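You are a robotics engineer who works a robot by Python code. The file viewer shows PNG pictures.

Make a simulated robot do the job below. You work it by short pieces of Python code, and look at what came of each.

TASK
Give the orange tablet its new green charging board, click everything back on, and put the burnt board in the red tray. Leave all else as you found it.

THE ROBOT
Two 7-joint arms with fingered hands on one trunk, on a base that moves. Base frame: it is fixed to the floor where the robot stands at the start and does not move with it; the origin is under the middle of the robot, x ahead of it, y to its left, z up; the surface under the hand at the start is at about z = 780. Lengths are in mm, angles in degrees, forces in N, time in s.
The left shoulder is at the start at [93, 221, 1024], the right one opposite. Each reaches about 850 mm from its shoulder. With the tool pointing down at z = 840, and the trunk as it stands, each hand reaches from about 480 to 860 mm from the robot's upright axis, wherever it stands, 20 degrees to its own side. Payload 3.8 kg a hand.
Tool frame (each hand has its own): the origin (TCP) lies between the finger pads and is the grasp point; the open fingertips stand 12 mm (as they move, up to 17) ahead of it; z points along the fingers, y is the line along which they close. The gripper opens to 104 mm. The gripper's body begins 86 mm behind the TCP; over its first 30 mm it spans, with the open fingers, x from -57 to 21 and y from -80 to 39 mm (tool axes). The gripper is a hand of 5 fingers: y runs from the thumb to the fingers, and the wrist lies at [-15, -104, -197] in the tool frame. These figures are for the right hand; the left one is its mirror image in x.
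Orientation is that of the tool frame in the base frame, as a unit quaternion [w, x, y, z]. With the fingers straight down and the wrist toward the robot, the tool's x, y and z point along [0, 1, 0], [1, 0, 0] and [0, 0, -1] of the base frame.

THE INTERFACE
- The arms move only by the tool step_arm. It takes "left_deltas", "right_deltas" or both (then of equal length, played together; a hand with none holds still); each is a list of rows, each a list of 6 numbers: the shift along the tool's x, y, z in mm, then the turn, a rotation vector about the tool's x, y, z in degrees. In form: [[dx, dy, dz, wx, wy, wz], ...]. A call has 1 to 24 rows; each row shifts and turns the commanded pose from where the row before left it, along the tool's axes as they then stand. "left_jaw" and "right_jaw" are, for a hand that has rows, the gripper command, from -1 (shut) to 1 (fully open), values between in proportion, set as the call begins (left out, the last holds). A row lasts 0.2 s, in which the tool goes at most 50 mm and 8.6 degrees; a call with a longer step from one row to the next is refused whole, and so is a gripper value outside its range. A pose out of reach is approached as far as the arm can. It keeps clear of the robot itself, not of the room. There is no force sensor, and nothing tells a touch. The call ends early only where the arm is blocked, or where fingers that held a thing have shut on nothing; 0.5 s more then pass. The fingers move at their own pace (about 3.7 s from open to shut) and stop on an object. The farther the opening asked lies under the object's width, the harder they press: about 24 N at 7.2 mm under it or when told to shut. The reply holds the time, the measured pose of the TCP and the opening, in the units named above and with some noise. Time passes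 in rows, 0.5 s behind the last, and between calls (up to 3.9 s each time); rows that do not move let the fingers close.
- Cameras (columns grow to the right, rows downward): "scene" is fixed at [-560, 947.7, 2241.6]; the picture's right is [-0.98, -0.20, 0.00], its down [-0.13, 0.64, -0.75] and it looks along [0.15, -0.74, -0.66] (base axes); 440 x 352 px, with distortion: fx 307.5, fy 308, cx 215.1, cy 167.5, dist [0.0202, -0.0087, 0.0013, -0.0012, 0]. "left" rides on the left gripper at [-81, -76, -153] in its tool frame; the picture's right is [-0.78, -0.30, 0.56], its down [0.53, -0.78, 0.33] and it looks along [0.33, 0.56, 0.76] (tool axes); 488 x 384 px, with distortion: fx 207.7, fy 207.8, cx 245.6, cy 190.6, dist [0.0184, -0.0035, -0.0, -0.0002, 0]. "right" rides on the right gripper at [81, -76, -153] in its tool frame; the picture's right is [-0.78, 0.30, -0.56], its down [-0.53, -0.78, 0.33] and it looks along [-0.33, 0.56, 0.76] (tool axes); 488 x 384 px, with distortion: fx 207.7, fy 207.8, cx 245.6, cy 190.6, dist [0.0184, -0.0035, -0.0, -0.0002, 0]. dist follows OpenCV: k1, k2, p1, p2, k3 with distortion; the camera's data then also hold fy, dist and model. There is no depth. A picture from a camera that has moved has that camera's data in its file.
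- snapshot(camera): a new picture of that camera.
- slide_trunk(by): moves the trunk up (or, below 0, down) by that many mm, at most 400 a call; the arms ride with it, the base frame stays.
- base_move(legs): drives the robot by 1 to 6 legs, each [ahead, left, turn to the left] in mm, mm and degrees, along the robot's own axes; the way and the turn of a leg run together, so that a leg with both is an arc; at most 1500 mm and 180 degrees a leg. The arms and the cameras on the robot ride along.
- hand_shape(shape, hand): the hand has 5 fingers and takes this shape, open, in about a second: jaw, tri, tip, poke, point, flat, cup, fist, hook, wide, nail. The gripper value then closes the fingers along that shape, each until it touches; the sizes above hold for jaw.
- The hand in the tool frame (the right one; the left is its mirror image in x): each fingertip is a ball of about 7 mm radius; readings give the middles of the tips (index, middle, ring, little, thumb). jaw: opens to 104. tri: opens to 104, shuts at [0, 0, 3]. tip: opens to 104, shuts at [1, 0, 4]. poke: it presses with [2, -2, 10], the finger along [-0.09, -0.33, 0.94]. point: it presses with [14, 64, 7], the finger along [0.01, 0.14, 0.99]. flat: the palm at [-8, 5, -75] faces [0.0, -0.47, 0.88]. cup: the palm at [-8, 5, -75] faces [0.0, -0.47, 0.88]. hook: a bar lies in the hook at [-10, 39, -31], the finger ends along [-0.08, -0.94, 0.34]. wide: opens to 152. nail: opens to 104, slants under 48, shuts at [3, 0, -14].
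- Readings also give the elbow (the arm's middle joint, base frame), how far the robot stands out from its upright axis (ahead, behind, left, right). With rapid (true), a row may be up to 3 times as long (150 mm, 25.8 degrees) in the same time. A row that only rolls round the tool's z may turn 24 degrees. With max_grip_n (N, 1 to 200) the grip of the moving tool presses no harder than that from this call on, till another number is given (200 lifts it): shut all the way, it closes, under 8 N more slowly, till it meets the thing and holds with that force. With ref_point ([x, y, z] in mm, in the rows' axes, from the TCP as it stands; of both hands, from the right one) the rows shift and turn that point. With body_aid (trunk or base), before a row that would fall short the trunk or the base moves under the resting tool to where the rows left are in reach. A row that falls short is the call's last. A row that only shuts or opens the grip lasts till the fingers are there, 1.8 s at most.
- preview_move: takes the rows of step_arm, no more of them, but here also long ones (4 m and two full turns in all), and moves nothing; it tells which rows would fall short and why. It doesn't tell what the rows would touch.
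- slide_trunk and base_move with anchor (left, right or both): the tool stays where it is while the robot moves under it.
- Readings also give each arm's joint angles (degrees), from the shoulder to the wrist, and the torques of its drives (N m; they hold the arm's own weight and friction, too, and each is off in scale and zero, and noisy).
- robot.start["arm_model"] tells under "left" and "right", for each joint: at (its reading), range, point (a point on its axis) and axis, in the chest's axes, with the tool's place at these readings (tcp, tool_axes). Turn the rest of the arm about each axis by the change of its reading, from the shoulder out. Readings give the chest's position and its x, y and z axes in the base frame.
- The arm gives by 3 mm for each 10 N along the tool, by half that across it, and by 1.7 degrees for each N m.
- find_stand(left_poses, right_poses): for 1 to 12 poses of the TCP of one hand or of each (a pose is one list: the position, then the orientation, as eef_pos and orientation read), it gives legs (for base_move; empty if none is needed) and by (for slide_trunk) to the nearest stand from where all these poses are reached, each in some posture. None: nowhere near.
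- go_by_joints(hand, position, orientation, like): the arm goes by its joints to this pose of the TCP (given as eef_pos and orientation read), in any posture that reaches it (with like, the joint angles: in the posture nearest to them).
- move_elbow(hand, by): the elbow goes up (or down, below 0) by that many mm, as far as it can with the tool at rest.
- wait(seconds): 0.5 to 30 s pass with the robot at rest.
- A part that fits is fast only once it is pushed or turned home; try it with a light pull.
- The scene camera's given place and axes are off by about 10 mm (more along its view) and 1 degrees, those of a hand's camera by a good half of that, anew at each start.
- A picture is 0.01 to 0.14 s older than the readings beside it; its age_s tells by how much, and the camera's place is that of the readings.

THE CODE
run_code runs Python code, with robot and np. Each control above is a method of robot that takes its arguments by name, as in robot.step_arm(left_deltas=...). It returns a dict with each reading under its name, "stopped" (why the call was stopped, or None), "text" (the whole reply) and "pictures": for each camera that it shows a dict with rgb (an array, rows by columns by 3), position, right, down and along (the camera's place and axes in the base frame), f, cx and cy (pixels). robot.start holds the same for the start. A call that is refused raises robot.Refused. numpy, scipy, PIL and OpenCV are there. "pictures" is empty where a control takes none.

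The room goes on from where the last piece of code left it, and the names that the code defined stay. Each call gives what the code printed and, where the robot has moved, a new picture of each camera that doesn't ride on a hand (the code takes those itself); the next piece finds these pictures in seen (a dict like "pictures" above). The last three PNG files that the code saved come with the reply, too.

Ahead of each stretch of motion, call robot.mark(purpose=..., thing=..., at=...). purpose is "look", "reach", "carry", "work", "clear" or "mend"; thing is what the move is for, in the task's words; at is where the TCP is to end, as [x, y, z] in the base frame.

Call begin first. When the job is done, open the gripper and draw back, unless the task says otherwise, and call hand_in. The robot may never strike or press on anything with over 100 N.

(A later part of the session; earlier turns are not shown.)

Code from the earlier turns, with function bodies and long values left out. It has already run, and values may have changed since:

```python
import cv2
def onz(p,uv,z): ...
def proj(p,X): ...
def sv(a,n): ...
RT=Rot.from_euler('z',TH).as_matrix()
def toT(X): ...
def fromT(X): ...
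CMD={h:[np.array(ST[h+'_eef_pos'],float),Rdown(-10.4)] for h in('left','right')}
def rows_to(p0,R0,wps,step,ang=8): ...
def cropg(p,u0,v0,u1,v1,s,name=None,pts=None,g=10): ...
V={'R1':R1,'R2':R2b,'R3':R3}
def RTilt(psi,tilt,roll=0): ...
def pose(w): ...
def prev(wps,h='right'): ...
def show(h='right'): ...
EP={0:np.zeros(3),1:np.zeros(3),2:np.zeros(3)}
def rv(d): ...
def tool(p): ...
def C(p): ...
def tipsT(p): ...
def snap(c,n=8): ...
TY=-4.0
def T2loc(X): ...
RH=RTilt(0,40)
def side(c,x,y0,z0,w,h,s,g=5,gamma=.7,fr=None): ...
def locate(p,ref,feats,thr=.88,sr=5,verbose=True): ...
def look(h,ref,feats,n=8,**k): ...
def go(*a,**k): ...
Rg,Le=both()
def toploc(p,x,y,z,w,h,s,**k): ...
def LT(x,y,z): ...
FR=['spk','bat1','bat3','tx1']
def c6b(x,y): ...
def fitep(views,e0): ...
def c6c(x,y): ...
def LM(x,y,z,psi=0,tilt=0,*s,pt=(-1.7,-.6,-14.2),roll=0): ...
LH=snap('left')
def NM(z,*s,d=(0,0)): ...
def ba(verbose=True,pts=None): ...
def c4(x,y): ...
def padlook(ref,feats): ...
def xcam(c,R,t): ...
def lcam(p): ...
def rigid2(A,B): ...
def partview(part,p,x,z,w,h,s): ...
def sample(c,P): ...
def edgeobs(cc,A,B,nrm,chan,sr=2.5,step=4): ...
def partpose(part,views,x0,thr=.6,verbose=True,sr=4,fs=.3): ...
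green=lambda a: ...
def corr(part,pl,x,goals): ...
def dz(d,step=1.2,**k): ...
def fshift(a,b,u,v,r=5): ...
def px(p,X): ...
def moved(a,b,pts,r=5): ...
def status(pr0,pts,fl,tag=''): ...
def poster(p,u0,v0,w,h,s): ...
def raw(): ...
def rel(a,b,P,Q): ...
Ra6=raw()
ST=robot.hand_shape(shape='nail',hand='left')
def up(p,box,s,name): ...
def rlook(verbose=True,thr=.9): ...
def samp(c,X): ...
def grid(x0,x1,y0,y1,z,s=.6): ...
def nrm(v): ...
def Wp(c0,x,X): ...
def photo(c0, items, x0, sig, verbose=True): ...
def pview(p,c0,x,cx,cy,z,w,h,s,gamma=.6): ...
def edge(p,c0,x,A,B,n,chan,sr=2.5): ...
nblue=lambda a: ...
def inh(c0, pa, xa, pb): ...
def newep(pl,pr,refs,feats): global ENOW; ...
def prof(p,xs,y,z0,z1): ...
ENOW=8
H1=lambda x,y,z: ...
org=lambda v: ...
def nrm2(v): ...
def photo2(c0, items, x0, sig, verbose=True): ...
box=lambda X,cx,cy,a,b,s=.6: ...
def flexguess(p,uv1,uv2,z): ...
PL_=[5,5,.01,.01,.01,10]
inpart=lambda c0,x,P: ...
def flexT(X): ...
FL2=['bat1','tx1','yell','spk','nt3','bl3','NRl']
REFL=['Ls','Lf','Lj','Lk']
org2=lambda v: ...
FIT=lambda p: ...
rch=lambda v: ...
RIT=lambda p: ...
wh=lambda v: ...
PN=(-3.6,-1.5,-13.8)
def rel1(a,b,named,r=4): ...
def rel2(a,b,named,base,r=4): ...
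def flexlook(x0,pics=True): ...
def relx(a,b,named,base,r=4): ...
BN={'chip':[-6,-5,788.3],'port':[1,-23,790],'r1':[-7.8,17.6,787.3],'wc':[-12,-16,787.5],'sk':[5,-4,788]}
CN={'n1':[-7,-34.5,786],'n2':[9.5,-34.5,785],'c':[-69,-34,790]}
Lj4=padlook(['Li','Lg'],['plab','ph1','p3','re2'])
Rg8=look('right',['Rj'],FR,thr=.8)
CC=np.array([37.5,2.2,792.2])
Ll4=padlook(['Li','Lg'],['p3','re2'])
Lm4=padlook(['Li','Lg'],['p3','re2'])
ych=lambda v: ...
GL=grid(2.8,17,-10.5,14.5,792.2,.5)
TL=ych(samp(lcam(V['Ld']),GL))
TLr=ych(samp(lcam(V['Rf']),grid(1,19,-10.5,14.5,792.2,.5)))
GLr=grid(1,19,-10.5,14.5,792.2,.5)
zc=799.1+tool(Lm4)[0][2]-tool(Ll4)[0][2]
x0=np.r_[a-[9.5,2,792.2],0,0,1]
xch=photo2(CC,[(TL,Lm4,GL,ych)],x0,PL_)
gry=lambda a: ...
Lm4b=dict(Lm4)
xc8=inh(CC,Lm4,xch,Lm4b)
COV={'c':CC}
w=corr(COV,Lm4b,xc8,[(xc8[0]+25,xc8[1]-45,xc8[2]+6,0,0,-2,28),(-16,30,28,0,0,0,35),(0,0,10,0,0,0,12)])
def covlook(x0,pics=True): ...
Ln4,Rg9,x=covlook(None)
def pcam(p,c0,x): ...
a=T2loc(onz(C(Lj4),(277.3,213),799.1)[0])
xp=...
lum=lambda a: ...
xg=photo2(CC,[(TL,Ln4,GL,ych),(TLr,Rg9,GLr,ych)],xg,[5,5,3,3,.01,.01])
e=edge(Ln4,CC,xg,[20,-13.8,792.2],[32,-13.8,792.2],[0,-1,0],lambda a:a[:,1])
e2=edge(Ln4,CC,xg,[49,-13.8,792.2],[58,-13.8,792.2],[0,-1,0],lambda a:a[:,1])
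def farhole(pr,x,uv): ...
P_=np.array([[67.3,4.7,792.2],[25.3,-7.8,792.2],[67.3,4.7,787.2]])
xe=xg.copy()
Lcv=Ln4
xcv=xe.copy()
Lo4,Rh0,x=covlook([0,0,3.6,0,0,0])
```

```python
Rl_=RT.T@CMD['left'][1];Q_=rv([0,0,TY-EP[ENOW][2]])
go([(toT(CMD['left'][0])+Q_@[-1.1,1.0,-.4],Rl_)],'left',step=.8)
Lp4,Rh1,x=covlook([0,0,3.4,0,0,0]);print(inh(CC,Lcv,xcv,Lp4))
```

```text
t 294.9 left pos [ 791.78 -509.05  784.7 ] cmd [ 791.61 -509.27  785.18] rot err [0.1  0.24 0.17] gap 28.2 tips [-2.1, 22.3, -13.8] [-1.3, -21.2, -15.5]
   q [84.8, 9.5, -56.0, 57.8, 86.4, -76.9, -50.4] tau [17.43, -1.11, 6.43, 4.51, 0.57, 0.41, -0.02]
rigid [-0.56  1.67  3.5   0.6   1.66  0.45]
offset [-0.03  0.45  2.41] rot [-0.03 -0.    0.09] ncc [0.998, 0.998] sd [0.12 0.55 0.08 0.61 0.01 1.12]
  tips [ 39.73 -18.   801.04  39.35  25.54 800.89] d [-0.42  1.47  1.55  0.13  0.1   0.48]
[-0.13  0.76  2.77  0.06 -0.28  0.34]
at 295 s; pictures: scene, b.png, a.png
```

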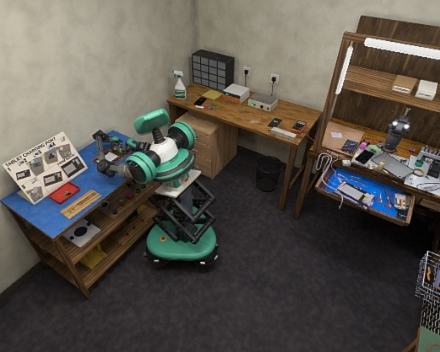

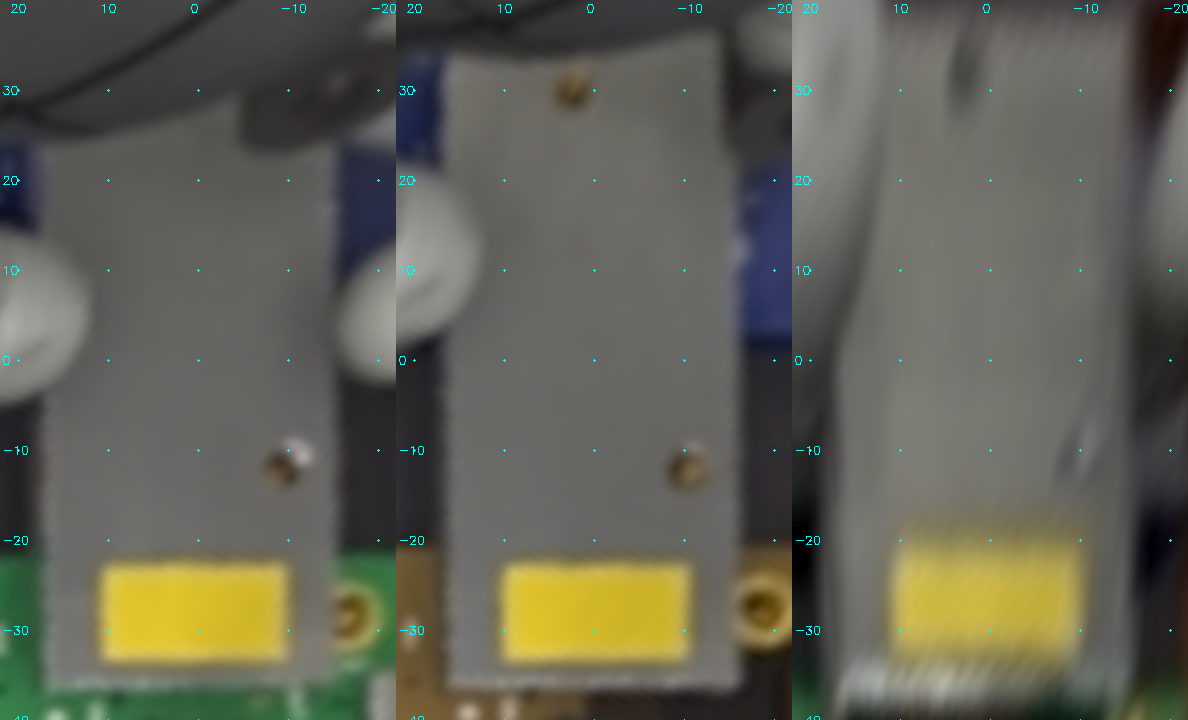

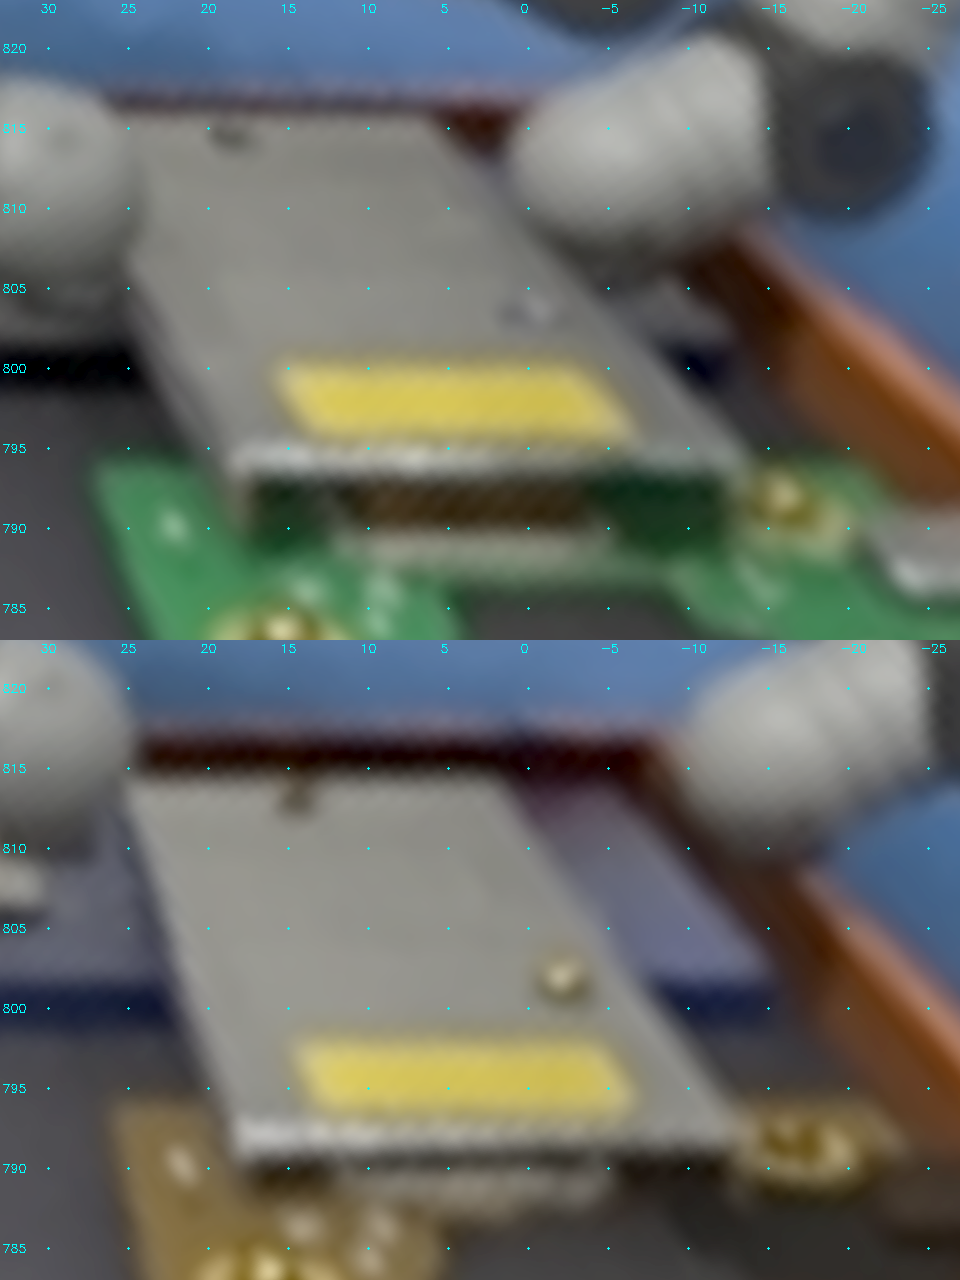

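```python
go([(toT(CMD['left'][0])+Q_@[0,-.25,-1.7],Rl_)],'left',step=.6)
Lq4,Rh2,x=covlook([0,0,1.2,0,0,0]);print(inh(CC,Lcv,xcv,Lq4))
if abs(x[0])<.9 and abs(x[1])<.9 and x[2]<2:
    robot.mark(purpose='clear',thing='cover plate',at=list(CMD['left'][0]+[0,0,7]))
    dz(0,gap=35,hold=1)
    Lr4,Rh3,x=covlook([0,0,1.2,0,0,0])
```

```text
t 296.3 left pos [ 790.86 -510.51  785.2 ] cmd [ 791.61 -509.52  783.48] rot err [-0.04  0.15  0.17] gap 28.2 tips [-2.1, 22.3, -13.8] [-1.3, -21.2, -15.5]
   q [84.7, 9.5, -56.0, 57.9, 86.3, -76.7, -50.3] tau [16.37, -1.7, 5.75, 4.54, 0.66, 0.19, -0.06]
rigid [-1.02  1.24  2.46  0.49  1.68  0.5 ]
offset [-0.19 -0.41  2.46] rot [-0.26  0.   -0.72] ncc [0.996, 0.996] sd [0.12 0.55 0.08 0.61 0.01 1.13]
  tips [ 39.29 -18.42 800.03  38.86  25.12 799.8 ] d [0.03 2.48 0.01 0.15 0.02 0.53]
[-0.59  0.33  1.73 -0.05 -0.26  0.4 ]
at 296 s; pictures: scene, b.png, a.png
```

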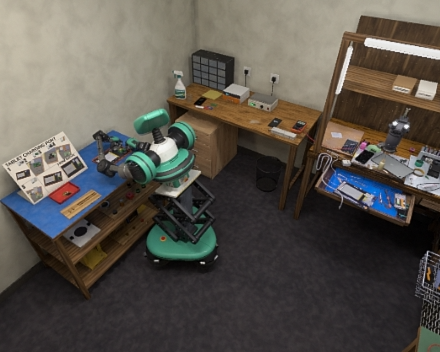

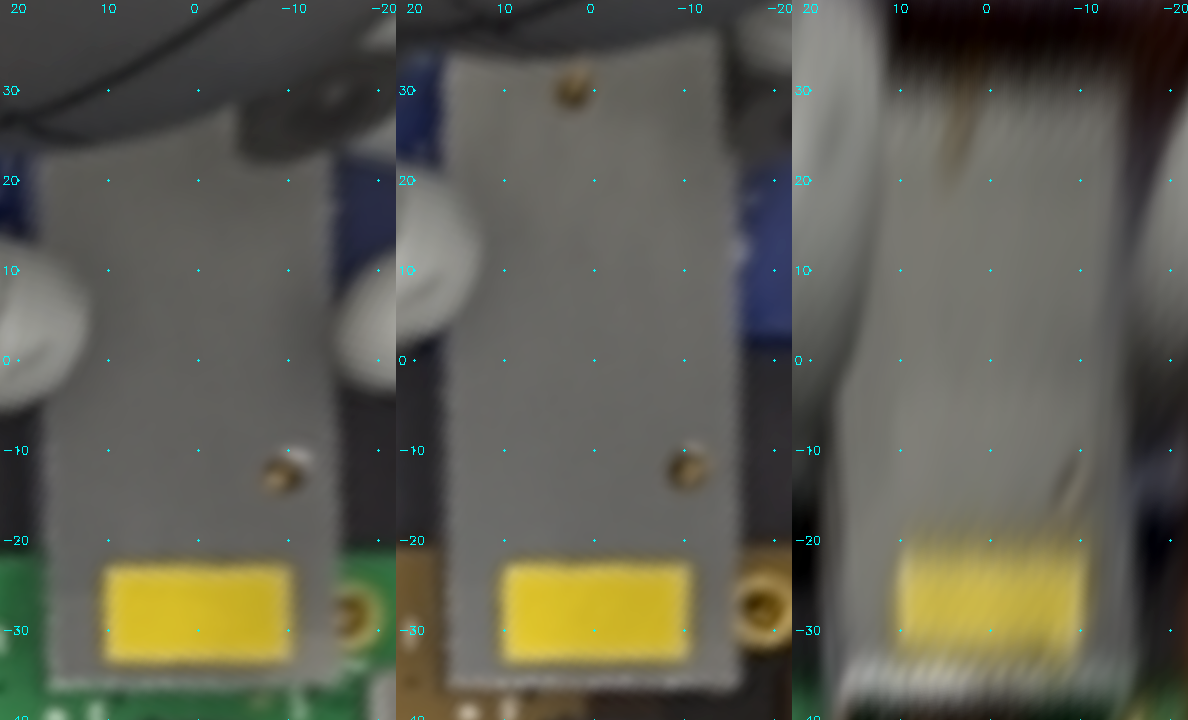

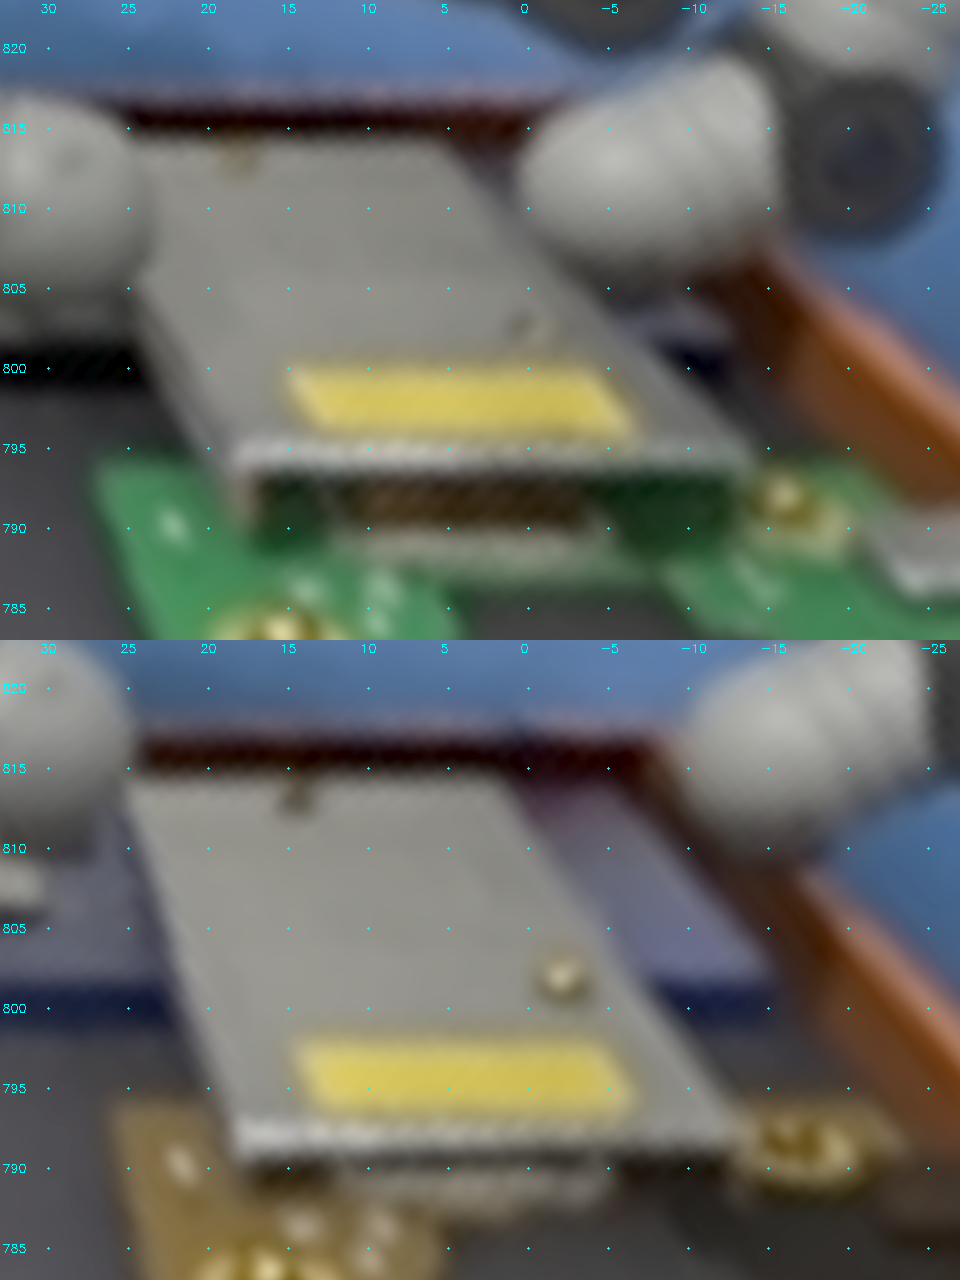

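```python
robot.mark(purpose='clear',thing='cover plate',at=list(CMD['left'][0]+[0,0,8]))
dz(0,gap=35,hold=1,quiet=True)
Lr4,Rh3,x=covlook([0,0,1.4,0,0,0],False)
c=toT(CMD['left'][0]);w=LM(39.5,2.2,806.5,-90,6,2.6,pt=PN);print(c,w[0]);assert np.linalg.norm(w[0]-c)<11
robot.mark(purpose='work',thing='cover plate (press home)',at=list(fromT(w[0]-[0,0,7])))
go([w],'left',quiet=True)
dz(0,gap=6,force=12,hold=2,quiet=True)
Ls4,Rh4,x=covlook([0,0,1.4,0,0,0]);print(ST['left_finger_gap'])
```

```text
rigid [-1.57  0.65  1.5   0.55  1.6   0.14]
offset [-0.33 -0.39  1.03] rot [-0.03 -0.    0.42] ncc [0.998, 0.998] sd [0.12 0.55 0.08 0.63 0.01 1.13]
  tips [ 38.67 -20.89 799.84  37.95  28.59 798.41] d [-0.14  1.8  -0.44  0.08  0.04  0.28]
[ 791.61 -509.52  783.48] [ 793.33 -512.03  792.13]
rigid [ 0.25 -0.84  9.55 -2.66 -0.13 -0.93]
offset [-0.41 -0.46  1.03] rot [-0.23 -0.    0.19] ncc [0.998, 0.997] sd [0.12 0.55 0.08 0.62 0.01 1.11]
  tips [ 37.91  -8.12 806.89  38.65  13.49 806.95] d [-0.17  1.76 -1.55  0.14  0.05  0.13]
7.0
at 301 s; pictures: scene, b.png, a.png
```

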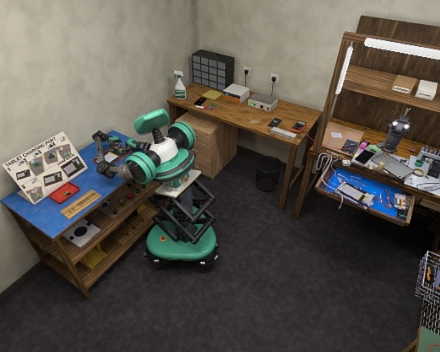

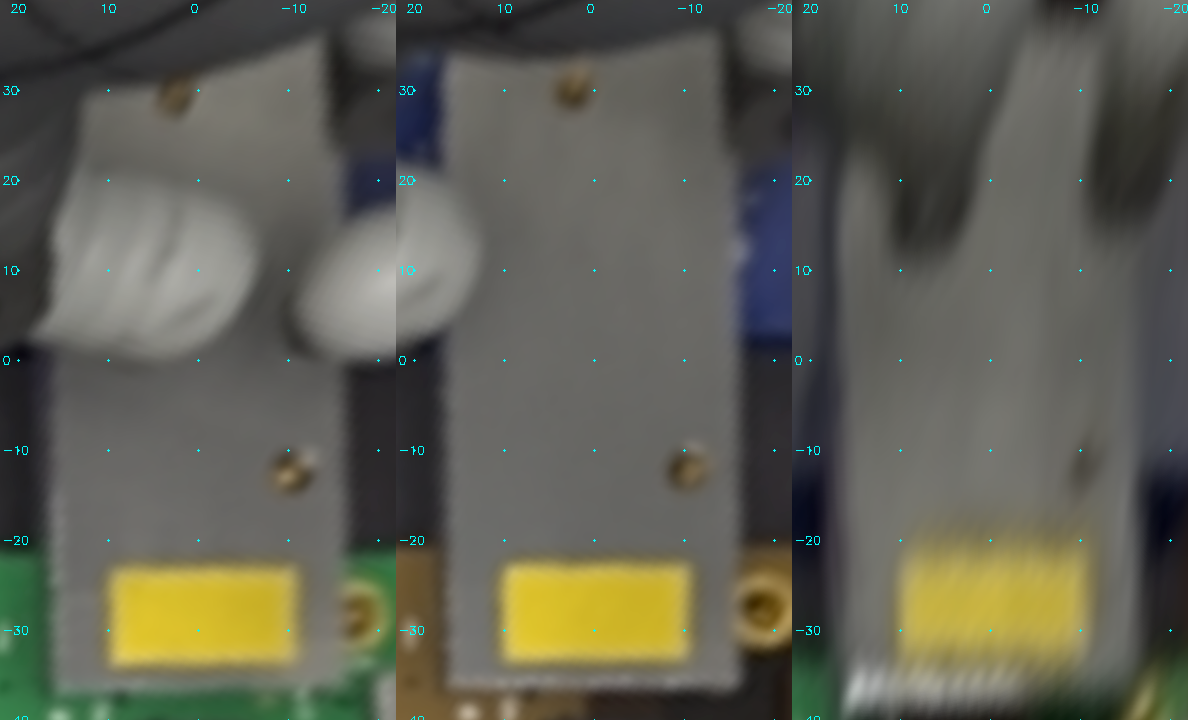

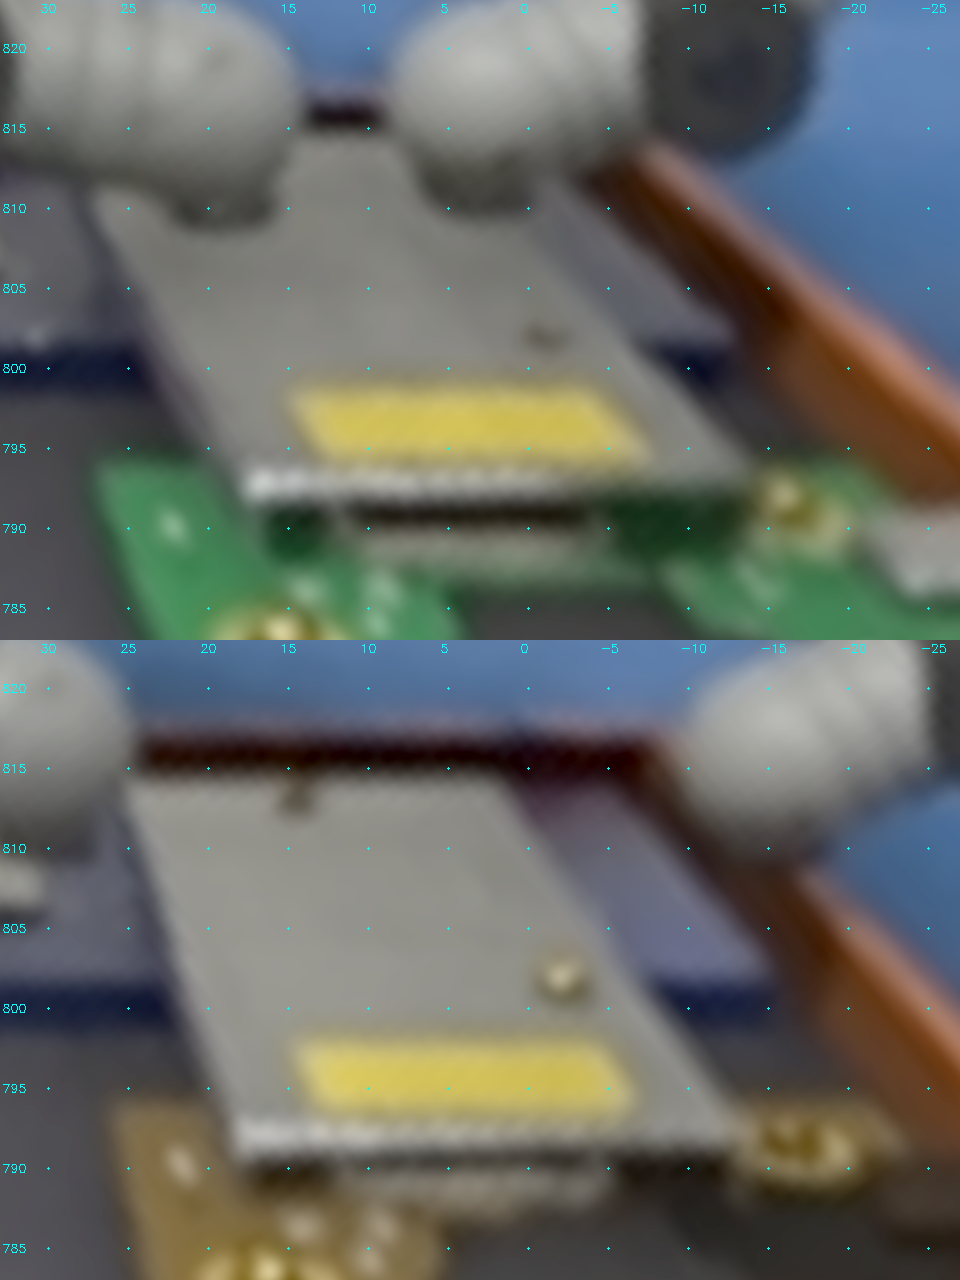

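```python
c=toT(CMD['left'][0])+[1,-.3,0];Rl_=RT.T@CMD['left'][1]
go([(c-[0,0,4],Rl_,2.1),(c-[0,0,18],Rl_,2.0)],'left',hold=1)
Lt4,Rh5,x=covlook([0,0,0,0,0,0],False)
go([(c-[0,0,5],Rl_,4.4),(c-[0,0,1],Rl_,4)],'left',quiet=True)
Lu4,Rh6,x=covlook([0,0,0,0,0,0])
sv(np.vstack([side(C(p_),2,3,799,60,28,16) for p_ in (Rh4,Rh6,V['Rf'])]),'a.png')
```

```text
t 303.3 left pos [ 795.83 -512.57  783.7 ] cmd [ 794.33 -512.33  774.13] rot err [ 0.08  0.22 -0.03] gap 7.7 tips [-3.3, 8.1, -15.2] [-1.5, -9.9, -18.0]
   q [82.8, 10.2, -54.3, 59.0, 86.9, -74.8, -53.5] tau [10.14, -3.17, 1.58, 2.48, -0.06, 0.32, -0.22]
rigid [ 0.83 -0.79  1.16 -2.83 -0.29 -0.79]
offset [-0.13 -0.29 -0.03] rot [-0.93 -0.    0.33] ncc [0.997, 0.996] sd [0.12 0.55 0.08 0.64 0.01 1.14]
  tips [ 39.19  -5.88 800.02  40.89  12.32 800.97] d [-2.74  1.9   0.38  0.04  0.15  0.26]
rigid [ 0.46 -1.49  8.62 -2.6  -0.02 -0.94]
offset [-0.05 -0.13 -0.22] rot [-0.21 -0.    0.69] ncc [0.999, 0.999] sd [0.12 0.55 0.08 0.64 0.01 1.12]
  tips [ 38.43 -10.1  804.77  39.27  12.42 805.86] d [-0.11  0.42 -0.79  0.11  0.04  0.24]
at 305 s; pictures: scene, b.png, a.png
```

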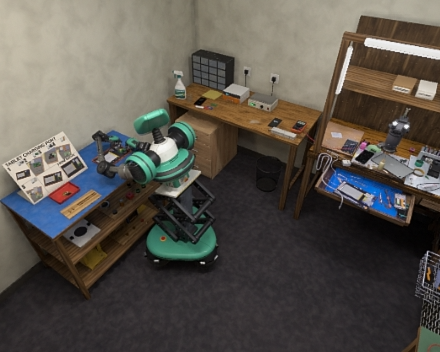

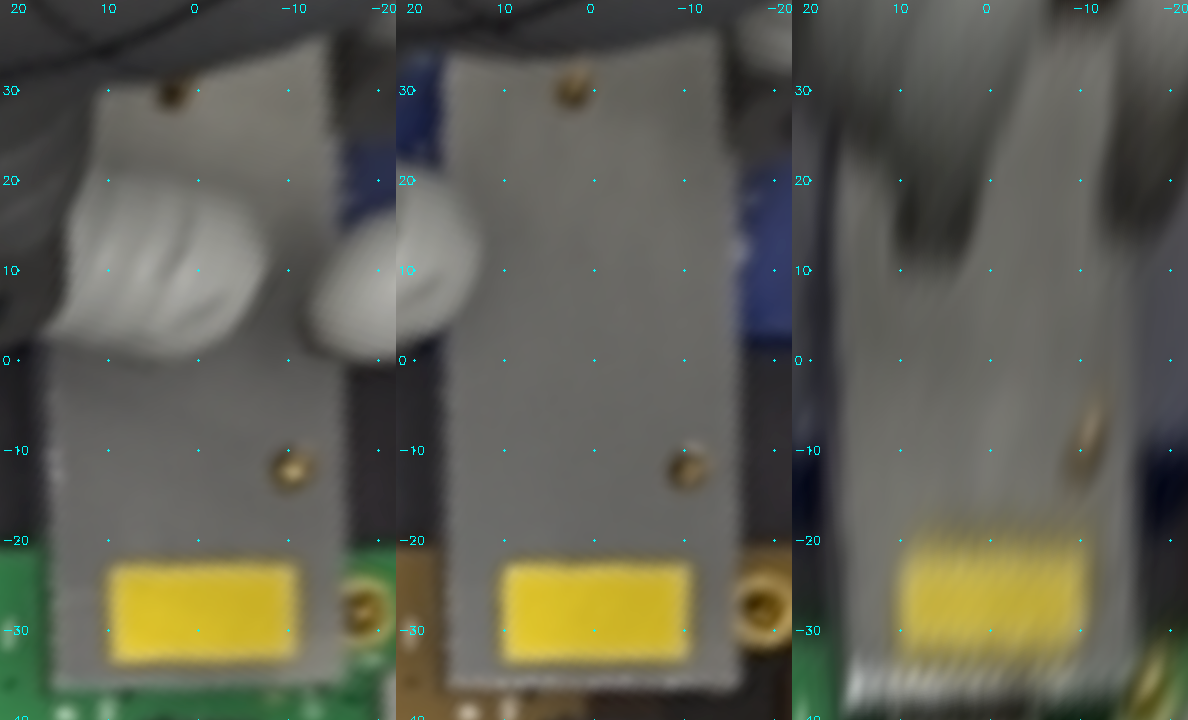

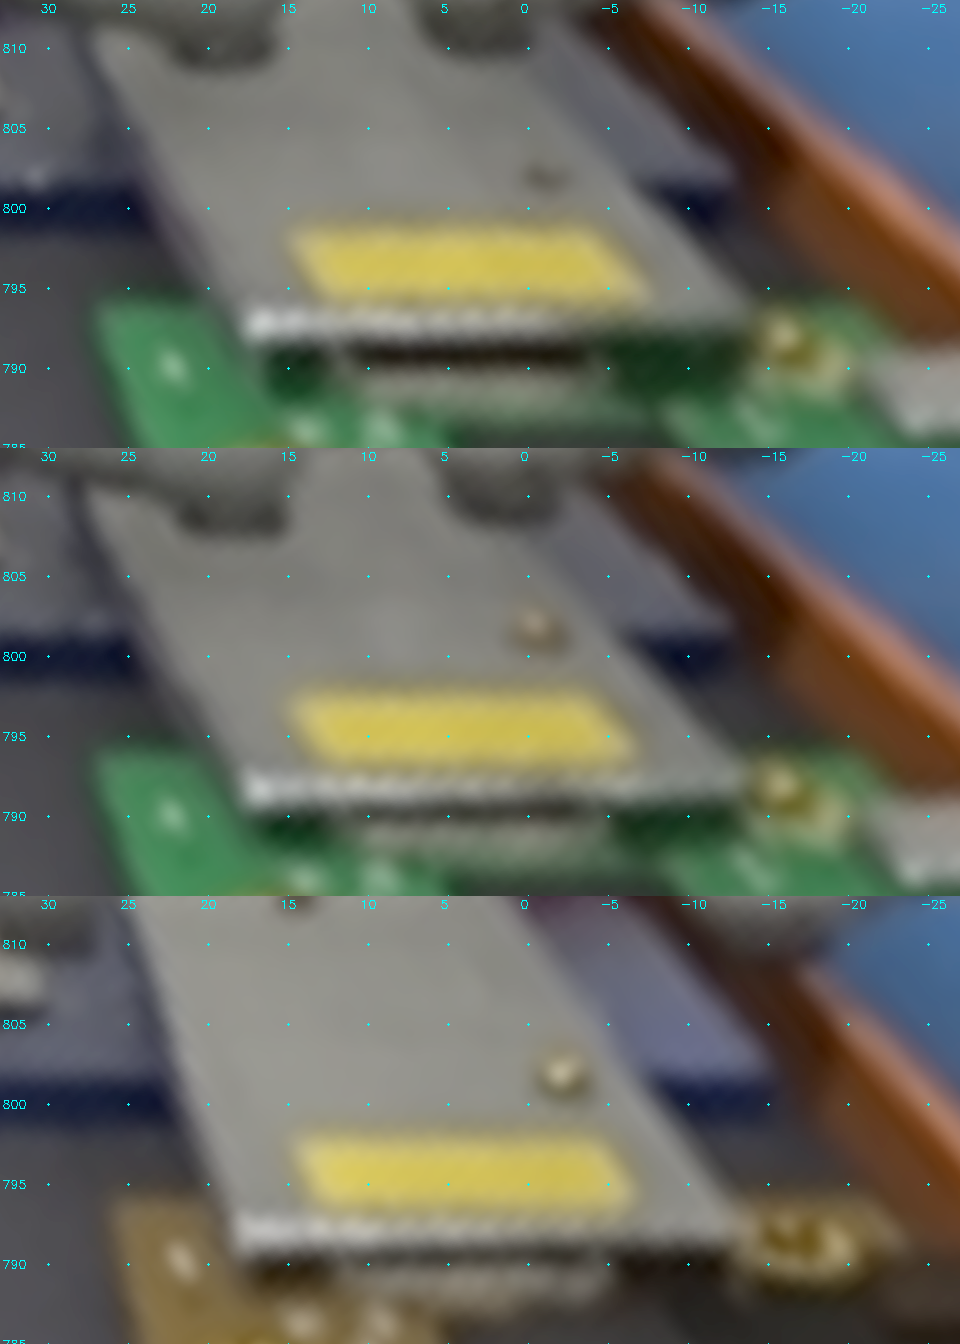

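```python
names=['Ly','Lz','LA','LP_','LQ','LR','LS','LT_','LU','LV','LW','LX','LY','LZ','La2','Lb2','Lg2','Lh2','Li2','Lj2','Lk2','Ll2','Lp2','Ls2','Lt2','Lu2']
ims=[]
for n in names:
    p_=V[n] if n in V else globals()[n]
    try:
        im=np.vstack([toploc(p_,-7.8,17.6,787.3,11,11,9,grid=0,gamma=.7),toploc(p_,11.4,-19.7,787.3,11,11,9,grid=0,gamma=.7),toploc(p_,25.3,-7.8,791.3,11,11,9,grid=0,gamma=.7)])
    except Exception as e: print(n,e);continue
    im=np.ascontiguousarray(im);cv2.putText(im,'%s %.0f'%(n,p_['st']['time']),(2,10),0,.4,(0,255,255),1);ims.append(im)
    print(n,p_['st']['time'],p_['st']['left_finger_gap'],p_['st']['left_eef_pos'][2],p_['st']['left_joint torques'][0],end=' | ')
while len(ims)%13: ims.append(ims[0]*0)
sv(np.vstack([np.hstack(ims[i:i+13]) for i in range(0,len(ims),13)]),'a.png')
print()
for n in ('RE','RF','RG','RH_','RI','RJ','RK','RL_','RM','RN','RO','RP','RQ','RR','RS','RT_','RU','RV','RW','RX','RY','RZ','Ra0','Ra1','Ra5','Ra6','Rb0'):
    try: print(n,relx(Ra6,globals()[n],BN,CN))
    except Exception as e: print(n,'err',e)
```

```text
Ly 91.2 47.4 812.3 14.73 | Lz 92.5 36.9 785.2 15.33 | LA 96.5 1.5 779.5 13.7 | LP_ 126.7 29.6 777.6 10.15 | LQ 128.8 29.1 781.1 14.95 | LR 130.9 29.1 776.9 13.96 | LS 132.4 31.5 776.6 4.93 | LT_ 133.7 28.9 778.0 14.38 | LU 134.1 29.1 778.2 14.76 | LV 134.5 29.1 779.0 15.2 | LW 136.3 28.8 777.9 13.48 | LX 137.6 37.9 776.9 14.65 | LY 141.4 0.0 781.9 12.92 | LZ 143.0 0.0 781.5 5.86 | La2 145.9 37.1 786.6 14.17 | Lb2 147.0 37.1 778.2 14.06 | Lg2 154.1 29.5 778.1 13.65 | Lh2 155.4 39.1 777.0 14.32 | Li2 159.9 0.1 805.5 13.87 | Lj2 181.2 38.3 787.3 14.2 | Lk2 181.2 38.3 787.3 14.2 | Ll2 183.8 30.8 779.3 13.95 | Lp2 188.4 30.0 779.2 13.53 | Ls2 194.6 28.4 778.2 13.5 | Lt2 199.2 1.5 788.3 14.21 | Lu2 202.9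 0.0 803.1 15.13 | 
RE chip(-1.02  0.69 ) port(-1.59  1.40 ) r1( 0.04  0.17?) wc(-0.82  0.81 ) sk(-0.72  0.71 ) n1( 0.20  0.98 ) n2(-0.14 -0.14 ) c( 0.00  0.00 )
RF chip(-0.96  0.18 ) port(-1.41  1.03 ) r1(-0.28  0.40 ) wc(-0.54  0.23 ) sk(-0.89  0.27 ) n1( 0.10  0.88 ) n2(-0.14 -0.04 ) c( 0.00  0.00 )
RG chip(-1.14  0.18 ) port(-1.61  1.14 ) r1(-0.50  0.41 ) wc(-0.63  0.19 ) sk(-1.10  0.38?) n1( 0.00  0.01 ) n2( 0.05 -0.34 ) c(-0.08  0.00 )
RH_ chip( 1.55 -1.59?) port(  nan   nan?) r1( 0.52 -1.19?) wc(  nan   nan?) sk(  nan   nan?) n1( 0.27  1.29 ) n2(-0.07 -0.19 ) c( 0.00  0.00 )
RI chip(-0.88  0.50 ) port(-1.61  1.26?) r1( 0.08  0.15?) wc(-0.62  0.58 ) sk(-0.62  0.57 ) n1( 0.21  0.99 ) n2(-0.14 -0.06 ) c( 0.00  0.00 )
RJ chip(-1.09  0.38 ) port(  nan   nan?) r1(-0.46  0.40 ) wc(-0.75  0.38 ) sk(-0.65  0.26 ) n1( 0.05  0.68 ) n2(-0.02 -0.28 ) c( 0.00  0.00 )
RK chip(-0.37  1.03 ) port(-0.91  1.45 ) r1( 0.28  0.30?) wc( 0.03  1.07 ) sk(-0.42  0.77?) n1( 0.27  0.64 ) n2(-0.09 -0.41 ) c( 0.00  0.00 )
RL_ chip(-0.53  1.21 ) port(  nan   nan?) r1( 0.31  0.39?) wc(-0.14  1.32 ) sk(-0.56  0.91 ) n1( 0.24  1.29 ) n2(-0.17 -0.27 ) c( 0.00  0.00 )
RM chip(  nan   nan?) port(  nan   nan?) r1( 0.82  1.36?) wc(  nan   nan?) sk(  nan   nan?) n1( 0.31  1.28 ) n2(-0.09 -0.10 ) c( 0.00  0.00 )
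RN chip(-0.97  0.76 ) port(-1.49  1.30 ) r1( 0.07  0.19?) wc(-0.82  0.85 ) sk(-0.75  0.62 ) n1( 0.25  1.06 ) n2(-0.13 -0.03 ) c( 0.00  0.00 )
RO chip(-1.13  0.19 ) port(-1.40  1.24 ) r1(-0.31 -0.05?) wc(-0.99  0.18 ) sk(-1.18  0.34 ) n1( 0.25  0.82 ) n2(-0.06 -0.28 ) c( 0.00  0.00 )
RP chip(-0.38 -0.00?) port(-1.50  1.46?) r1(  nan   nan?) wc(-0.13 -0.01 ) sk( 0.37 -0.66?) n1( 0.17  0.08 ) n2(-0.02 -0.24 ) c( 0.00  0.00 )
RQ chip(-0.14  0.03?) port(-1.65  1.30?) r1(  nan   nan?) wc(-0.05 -0.03 ) sk(-0.06 -0.65?) n1( 0.01  0.30 ) n2( 0.00 -0.11 ) c(-0.14  0.00 )
RR chip(-0.86 -0.20 ) port(-0.90  0.18 ) r1(-0.32 -0.09 ) wc(-0.64 -0.15 ) sk(-1.09  0.05?) n1( 0.29  0.25 ) n2(-0.03 -0.14 ) c( 0.00  0.00 )
RS chip(-0.82 -0.13 ) port(-1.31  0.92?) r1(-0.38 -0.05 ) wc(-0.77 -0.08 ) sk(-1.00 -0.14 ) n1( 0.21  0.00 ) n2( 0.00 -0.23 ) c(-0.02  0.10 )
RT_ chip(-0.99 -0.04 ) port(-0.98  0.82 ) r1(-0.36  0.09 ) wc(-0.80 -0.03 ) sk(-0.56  0.11 ) n1( 0.23 -0.21 ) n2(-0.08  0.00 ) c( 0.00  0.16 )
RU chip(-1.50  1.57 ) port(  nan   nan?) r1(-0.52  0.06?) wc(  nan   nan?) sk(  nan   nan?) n1( 0.09  1.29 ) n2( 0.00 -0.22 ) c(-0.23  0.00 )
RV chip(  nan   nan?) port(  nan   nan?) r1( 0.53 -1.47?) wc(  nan   nan?) sk(-2.66 -1.31?) n1( 0.41  1.55 ) n2( 0.00 -0.08 ) c(-0.01  0.00 )
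RW chip( 1.61 -1.10?) port(  nan   nan?) r1(-0.12  0.89?) wc(  nan   nan?) sk(  nan   nan?) n1( 0.13  1.30 ) n2( 0.00 -0.15 ) c(-0.12  0.00 )
RX chip(-0.74  0.25 ) port(-1.42  1.00 ) r1(-0.11  0.28 ) wc(-0.36  0.35 ) sk(-0.59  0.58?) n1( 0.24  0.52 ) n2(-0.03 -0.17 ) c( 0.00  0.00 )
RY chip(-0.15  0.25 ) port(-1.01  1.06 ) r1( 0.08  0.27 ) wc(-0.01  0.36 ) sk(-0.19  0.40?) n1( 0.21  0.37 ) n2( 0.00 -0.33 ) c(-0.09  0.00 )
RZ chip(-0.29  0.24 ) port(-0.47  0.32 ) r1(-0.19  0.25?) wc(-0.28  0.20 ) sk(-0.84  0.86?) n1( 0.10  0.58 ) n2( 0.00  0.00 ) c(-0.12 -0.17 )
Ra0 chip(-0.35  0.33 ) port(-0.49  0.47 ) r1(-0.29  0.31 ) wc(-0.30  0.30 ) sk(-0.93  0.91?) n1( 0.07  0.81 ) n2(-0.05  0.00 ) c( 0.00 -0.06 )
Ra1 chip(-0.34  0.53 ) port(-1.15  0.87 ) r1(-0.16  0.43 ) wc(-0.19  0.61 ) sk(  nan   nan?) n1( 0.08  0.90 ) n2(-0.02 -0.02 ) c( 0.00  0.00 )
Ra5 chip(-0.47  0.11 ) port(-0.97  0.40 ) r1(-0.27 -0.03 ) wc(-0.42  0.14 ) sk(-1.39  1.05?) n1( 0.19  0.16 ) n2( 0.00  0.00 ) c(-0.02 -0.23 )
Ra6 chip(-0.01  0.00 ) port( 0.01  0.00 ) r1( 0.00 -0.00 ) wc( 0.00  0.00 ) sk( 0.00  0.00 ) n1( 0.00  0.00 ) n2(-0.00  0.00 ) c( 0.00 -0.00 )
Rb0 chip( 0.01  0.14 ) port( 0.26  0.56 ) r1(  nan   nan?) wc( 0.09  0.06 ) sk(-0.14  0.59 ) n1( 0.13  0.56 ) n2( 0.00  0.00 ) c(-0.08 -0.11 )
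at 305 s; pictures: a.png
```

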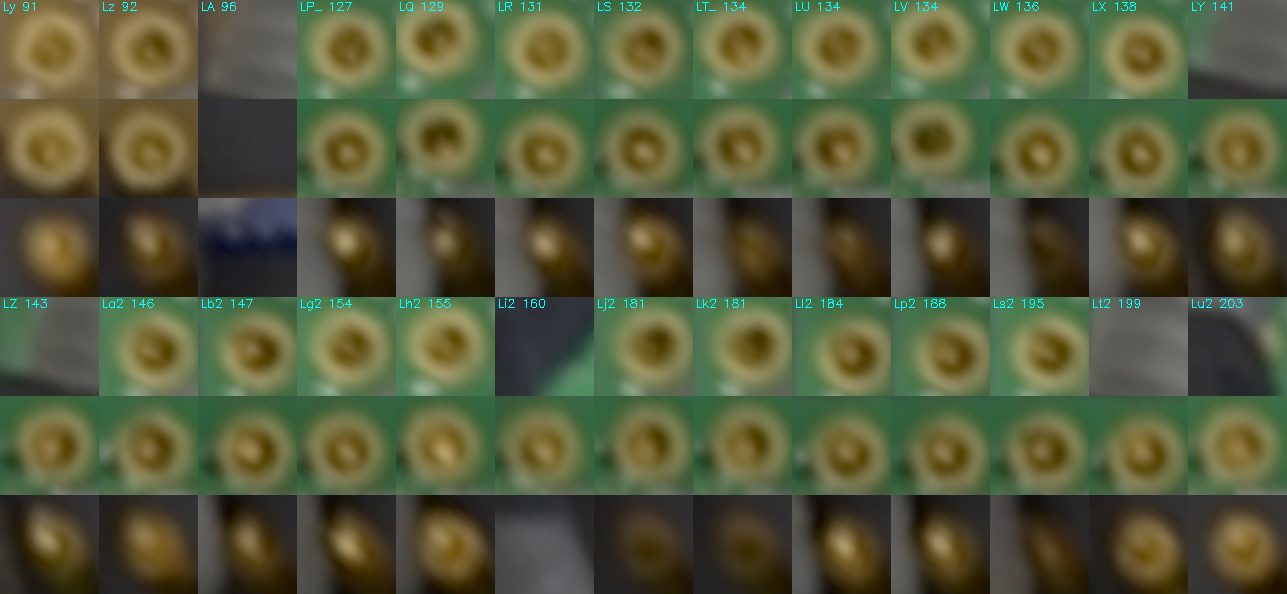

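```python
cl=toT(CMD['left'][0]);cr_=toT(CMD['right'][0])
lw=[(cl+[0,0,12],Rl_,12),(cl+[-8,12,45],RTilt(-94,4),20),(cl+[-45,70,105],RTilt(-90,0),30)]
rw=[(cr_+[0,0,7],RH,4),(cr_+[-4,-3,28],RH,14),(cr_+[-40,-35,95],RH,28)]
prev(lw,'left');prev(rw,'right')
robot.mark(purpose='clear',thing='tablet',at=list(fromT(lw[-1][0])))
D={}
for h_,w_ in(('left',lw),('right',rw)):
    D[h_],p_,R_=rows_to(*CMD[h_],[pose(a)+tuple(a[2:]) for a in w_],35,8);CMD[h_]=[p_,R_]
n=max(map(len,D.values()));print({k:len(v) for k,v in D.items()})
for h_ in D: D[h_]+=[[0.]*6]*(n-len(D[h_]))
ST=robot.step_arm(left_deltas=D['left'],right_deltas=D['right'],left_jaw=1.0,right_jaw=1.0);print(ST['stopped']);show('left');show('right')
Lv4=snap('left');Rh7=snap('right')
up(Lv4,(0,0,488,384),2,'a.png');up(Rh7,(0,0,488,384),2,'b.png')
locate(Lv4,REFL,FL2,thr=.8);locate(Rh7,['Rj'],FR,thr=.8)
photo2(CC,[(TL,Lv4,GL,ych),(TL,Rh7,GL,ych)],np.zeros(6),[5,5,3,.01,.01,2])
sv(np.hstack([toploc(Lv4,10,5,790,100,170,5,gamma=.8),toploc(Rh7,10,5,790,100,170,5,gamma=.8)]),'c.png')
```

```text
every row is in reach
right hand would fall short: row 3 (row 3: joint 4 at its end (1 is at the shoulder); short by 11.0 mm and 0.0 degrees; the last pose is in reach with the trunk moved by 50.0 mm; with body_aid the robot looks for a place from which the rows are in reach)
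{'left': 7, 'right': 7}
None
t 306.5 left pos [ 750.82 -443.1   897.6 ] cmd [ 749.33 -442.33  896.13] rot err [0.02 0.11 0.1 ] gap 98.6 tips [0.5, 59.2, 2.4] [0.6, -60.4, 1.3]
   q [89.4, 22.6, -51.1, 79.2, 90.8, -88.6, -39.5] tau [17.2, -0.92, 7.43, 2.63, 0.57, 0.54, -0.14]
t 306.5 right pos [ 697.84 -575.99  877.1 ] cmd [ 691.15 -583.35  888.45] rot err [-0.01 -0.38  0.18] gap 0.0 tips [2.7, 0.5, 2.9] [6.0, -3.9, -40.7]
   q [18.6, 13.9, -25.2, 143.8, -22.7, -70.7, 27.8] tau [6.26, -0.97, 0.72, 6.82, -0.41, 0.76, -0.06]
left loc ['bat1', 'tx1', 'yell', 'spk', 'nt3', 'NRl'] rms 0.08 d [-1.71  0.37 -0.08  0.02  0.08  0.3 ] 
    tcp [ -0.89  68.96 897.52] tcp-cmd [14.59  6.19  1.38] rot [ 0.04 -0.04 -4.32] tips [ -0.72   9.76 895.08   0.04 129.36 896.26]
right loc ['spk', 'bat1', 'tx1'] rms 0.06 d [-1.76  0.58  0.07  0.08  0.09  0.42] 
    tcp [-55.12 -63.23 877.17] tcp-cmd [  9.46  19.12 -11.28] rot [-0.09  0.07 -4.48] tips [-52.85 -60.55 875.27 -84.18 -56.94 905.87]
offset [-0.03  0.39  0.43] rot [ 0.   -0.    0.71] ncc [0.972, 0.977] sd [0.15 0.5  0.15 0.01 0.01 0.98]
at 306 s; pictures: scene, a.png, b.png, c.png
```

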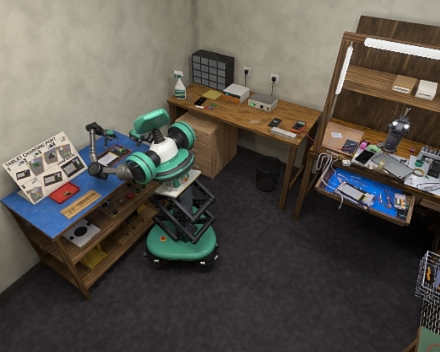

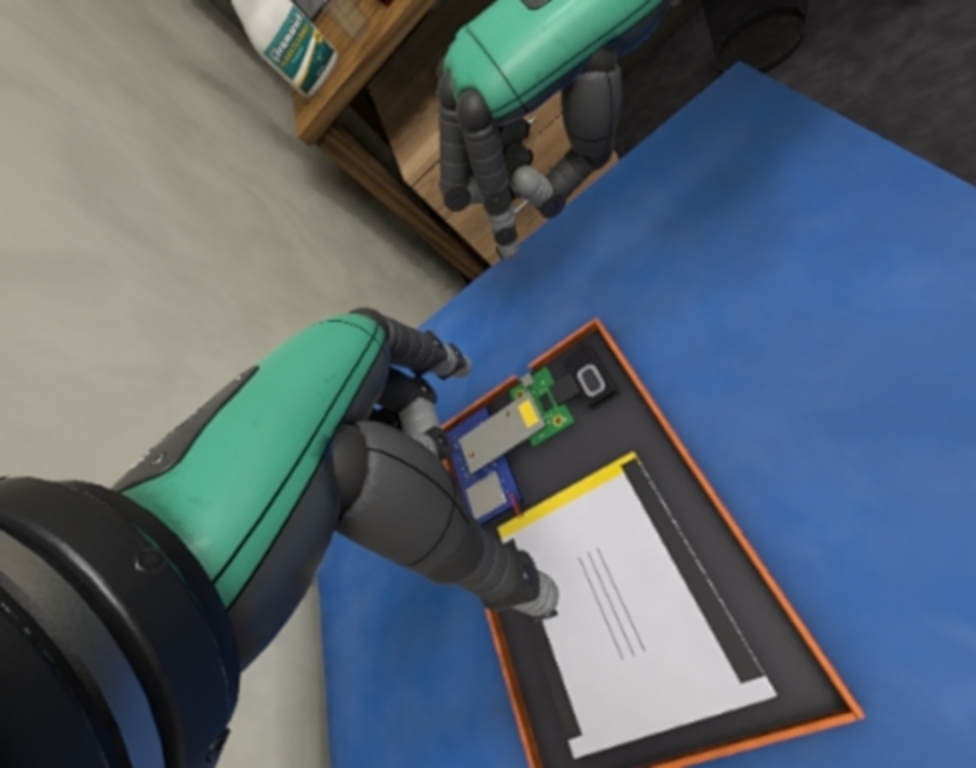

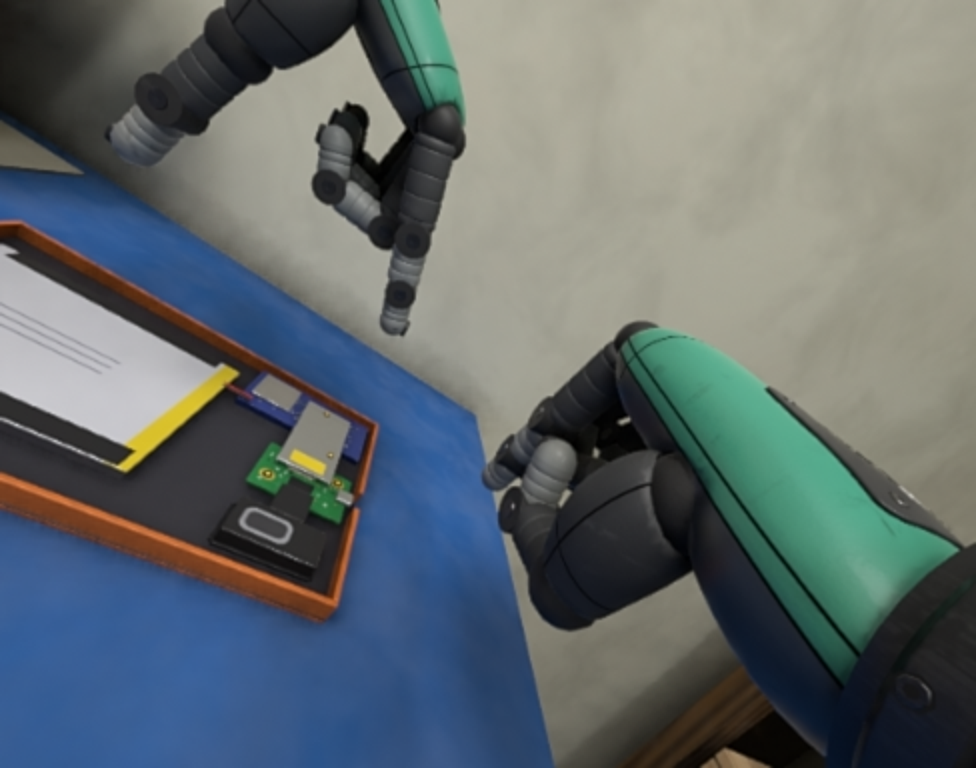

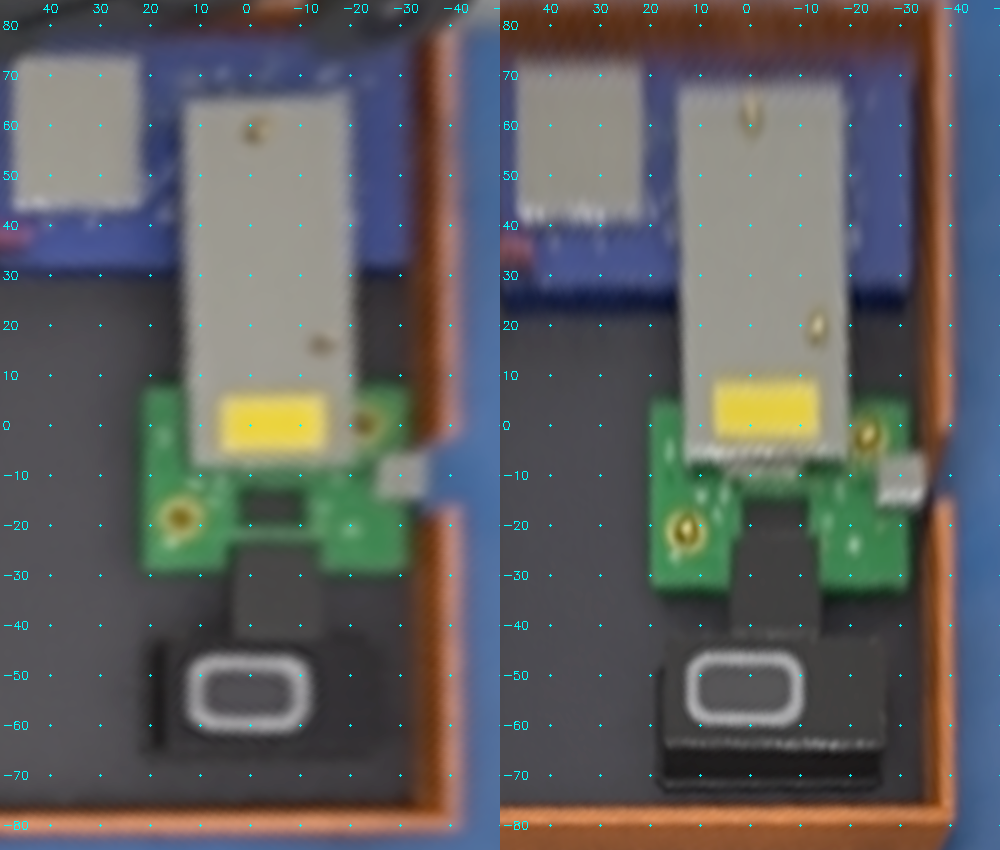

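```python
robot.mark(purpose='clear',thing='tablet',at=list(np.array(ST['left_eef_pos'])+[0,0,70]))
r=robot.slide_trunk(by=70);print(r['stopped'],r['left_eef_pos'],r['right_eef_pos'])
r=robot.hand_shape(shape='jaw',hand='right');print(r['stopped'],r['left_finger_gap'],r['right_finger_gap'],r['right_eef_pos'])
S9=np.mean([robot.snapshot(camera='scene')['pictures']['scene']['rgb'] for _ in range(8)],0).astype(np.uint8)
z=lambda a:cv2.resize(np.ascontiguousarray(a[120:250,0:160]),None,fx=4,fy=4,interpolation=cv2.INTER_CUBIC)
sv(np.hstack([z(S9),z(np.array(robot.start['pictures']['scene']['rgb'],np.uint8))]),'a.png')
up(LH,(130,110,380,330),3,'b.png')
Rh8=snap('right');up(Rh8,(0,0,488,384),2,'c.png')
```

```text
None [524.2, -696.1, 964.6] [426.4, -799.8, 944.2]
None 98.6 94.3 [426.4, -800.3, 945.8]
at 310 s; pictures: scene, a.png, b.png, c.png
```

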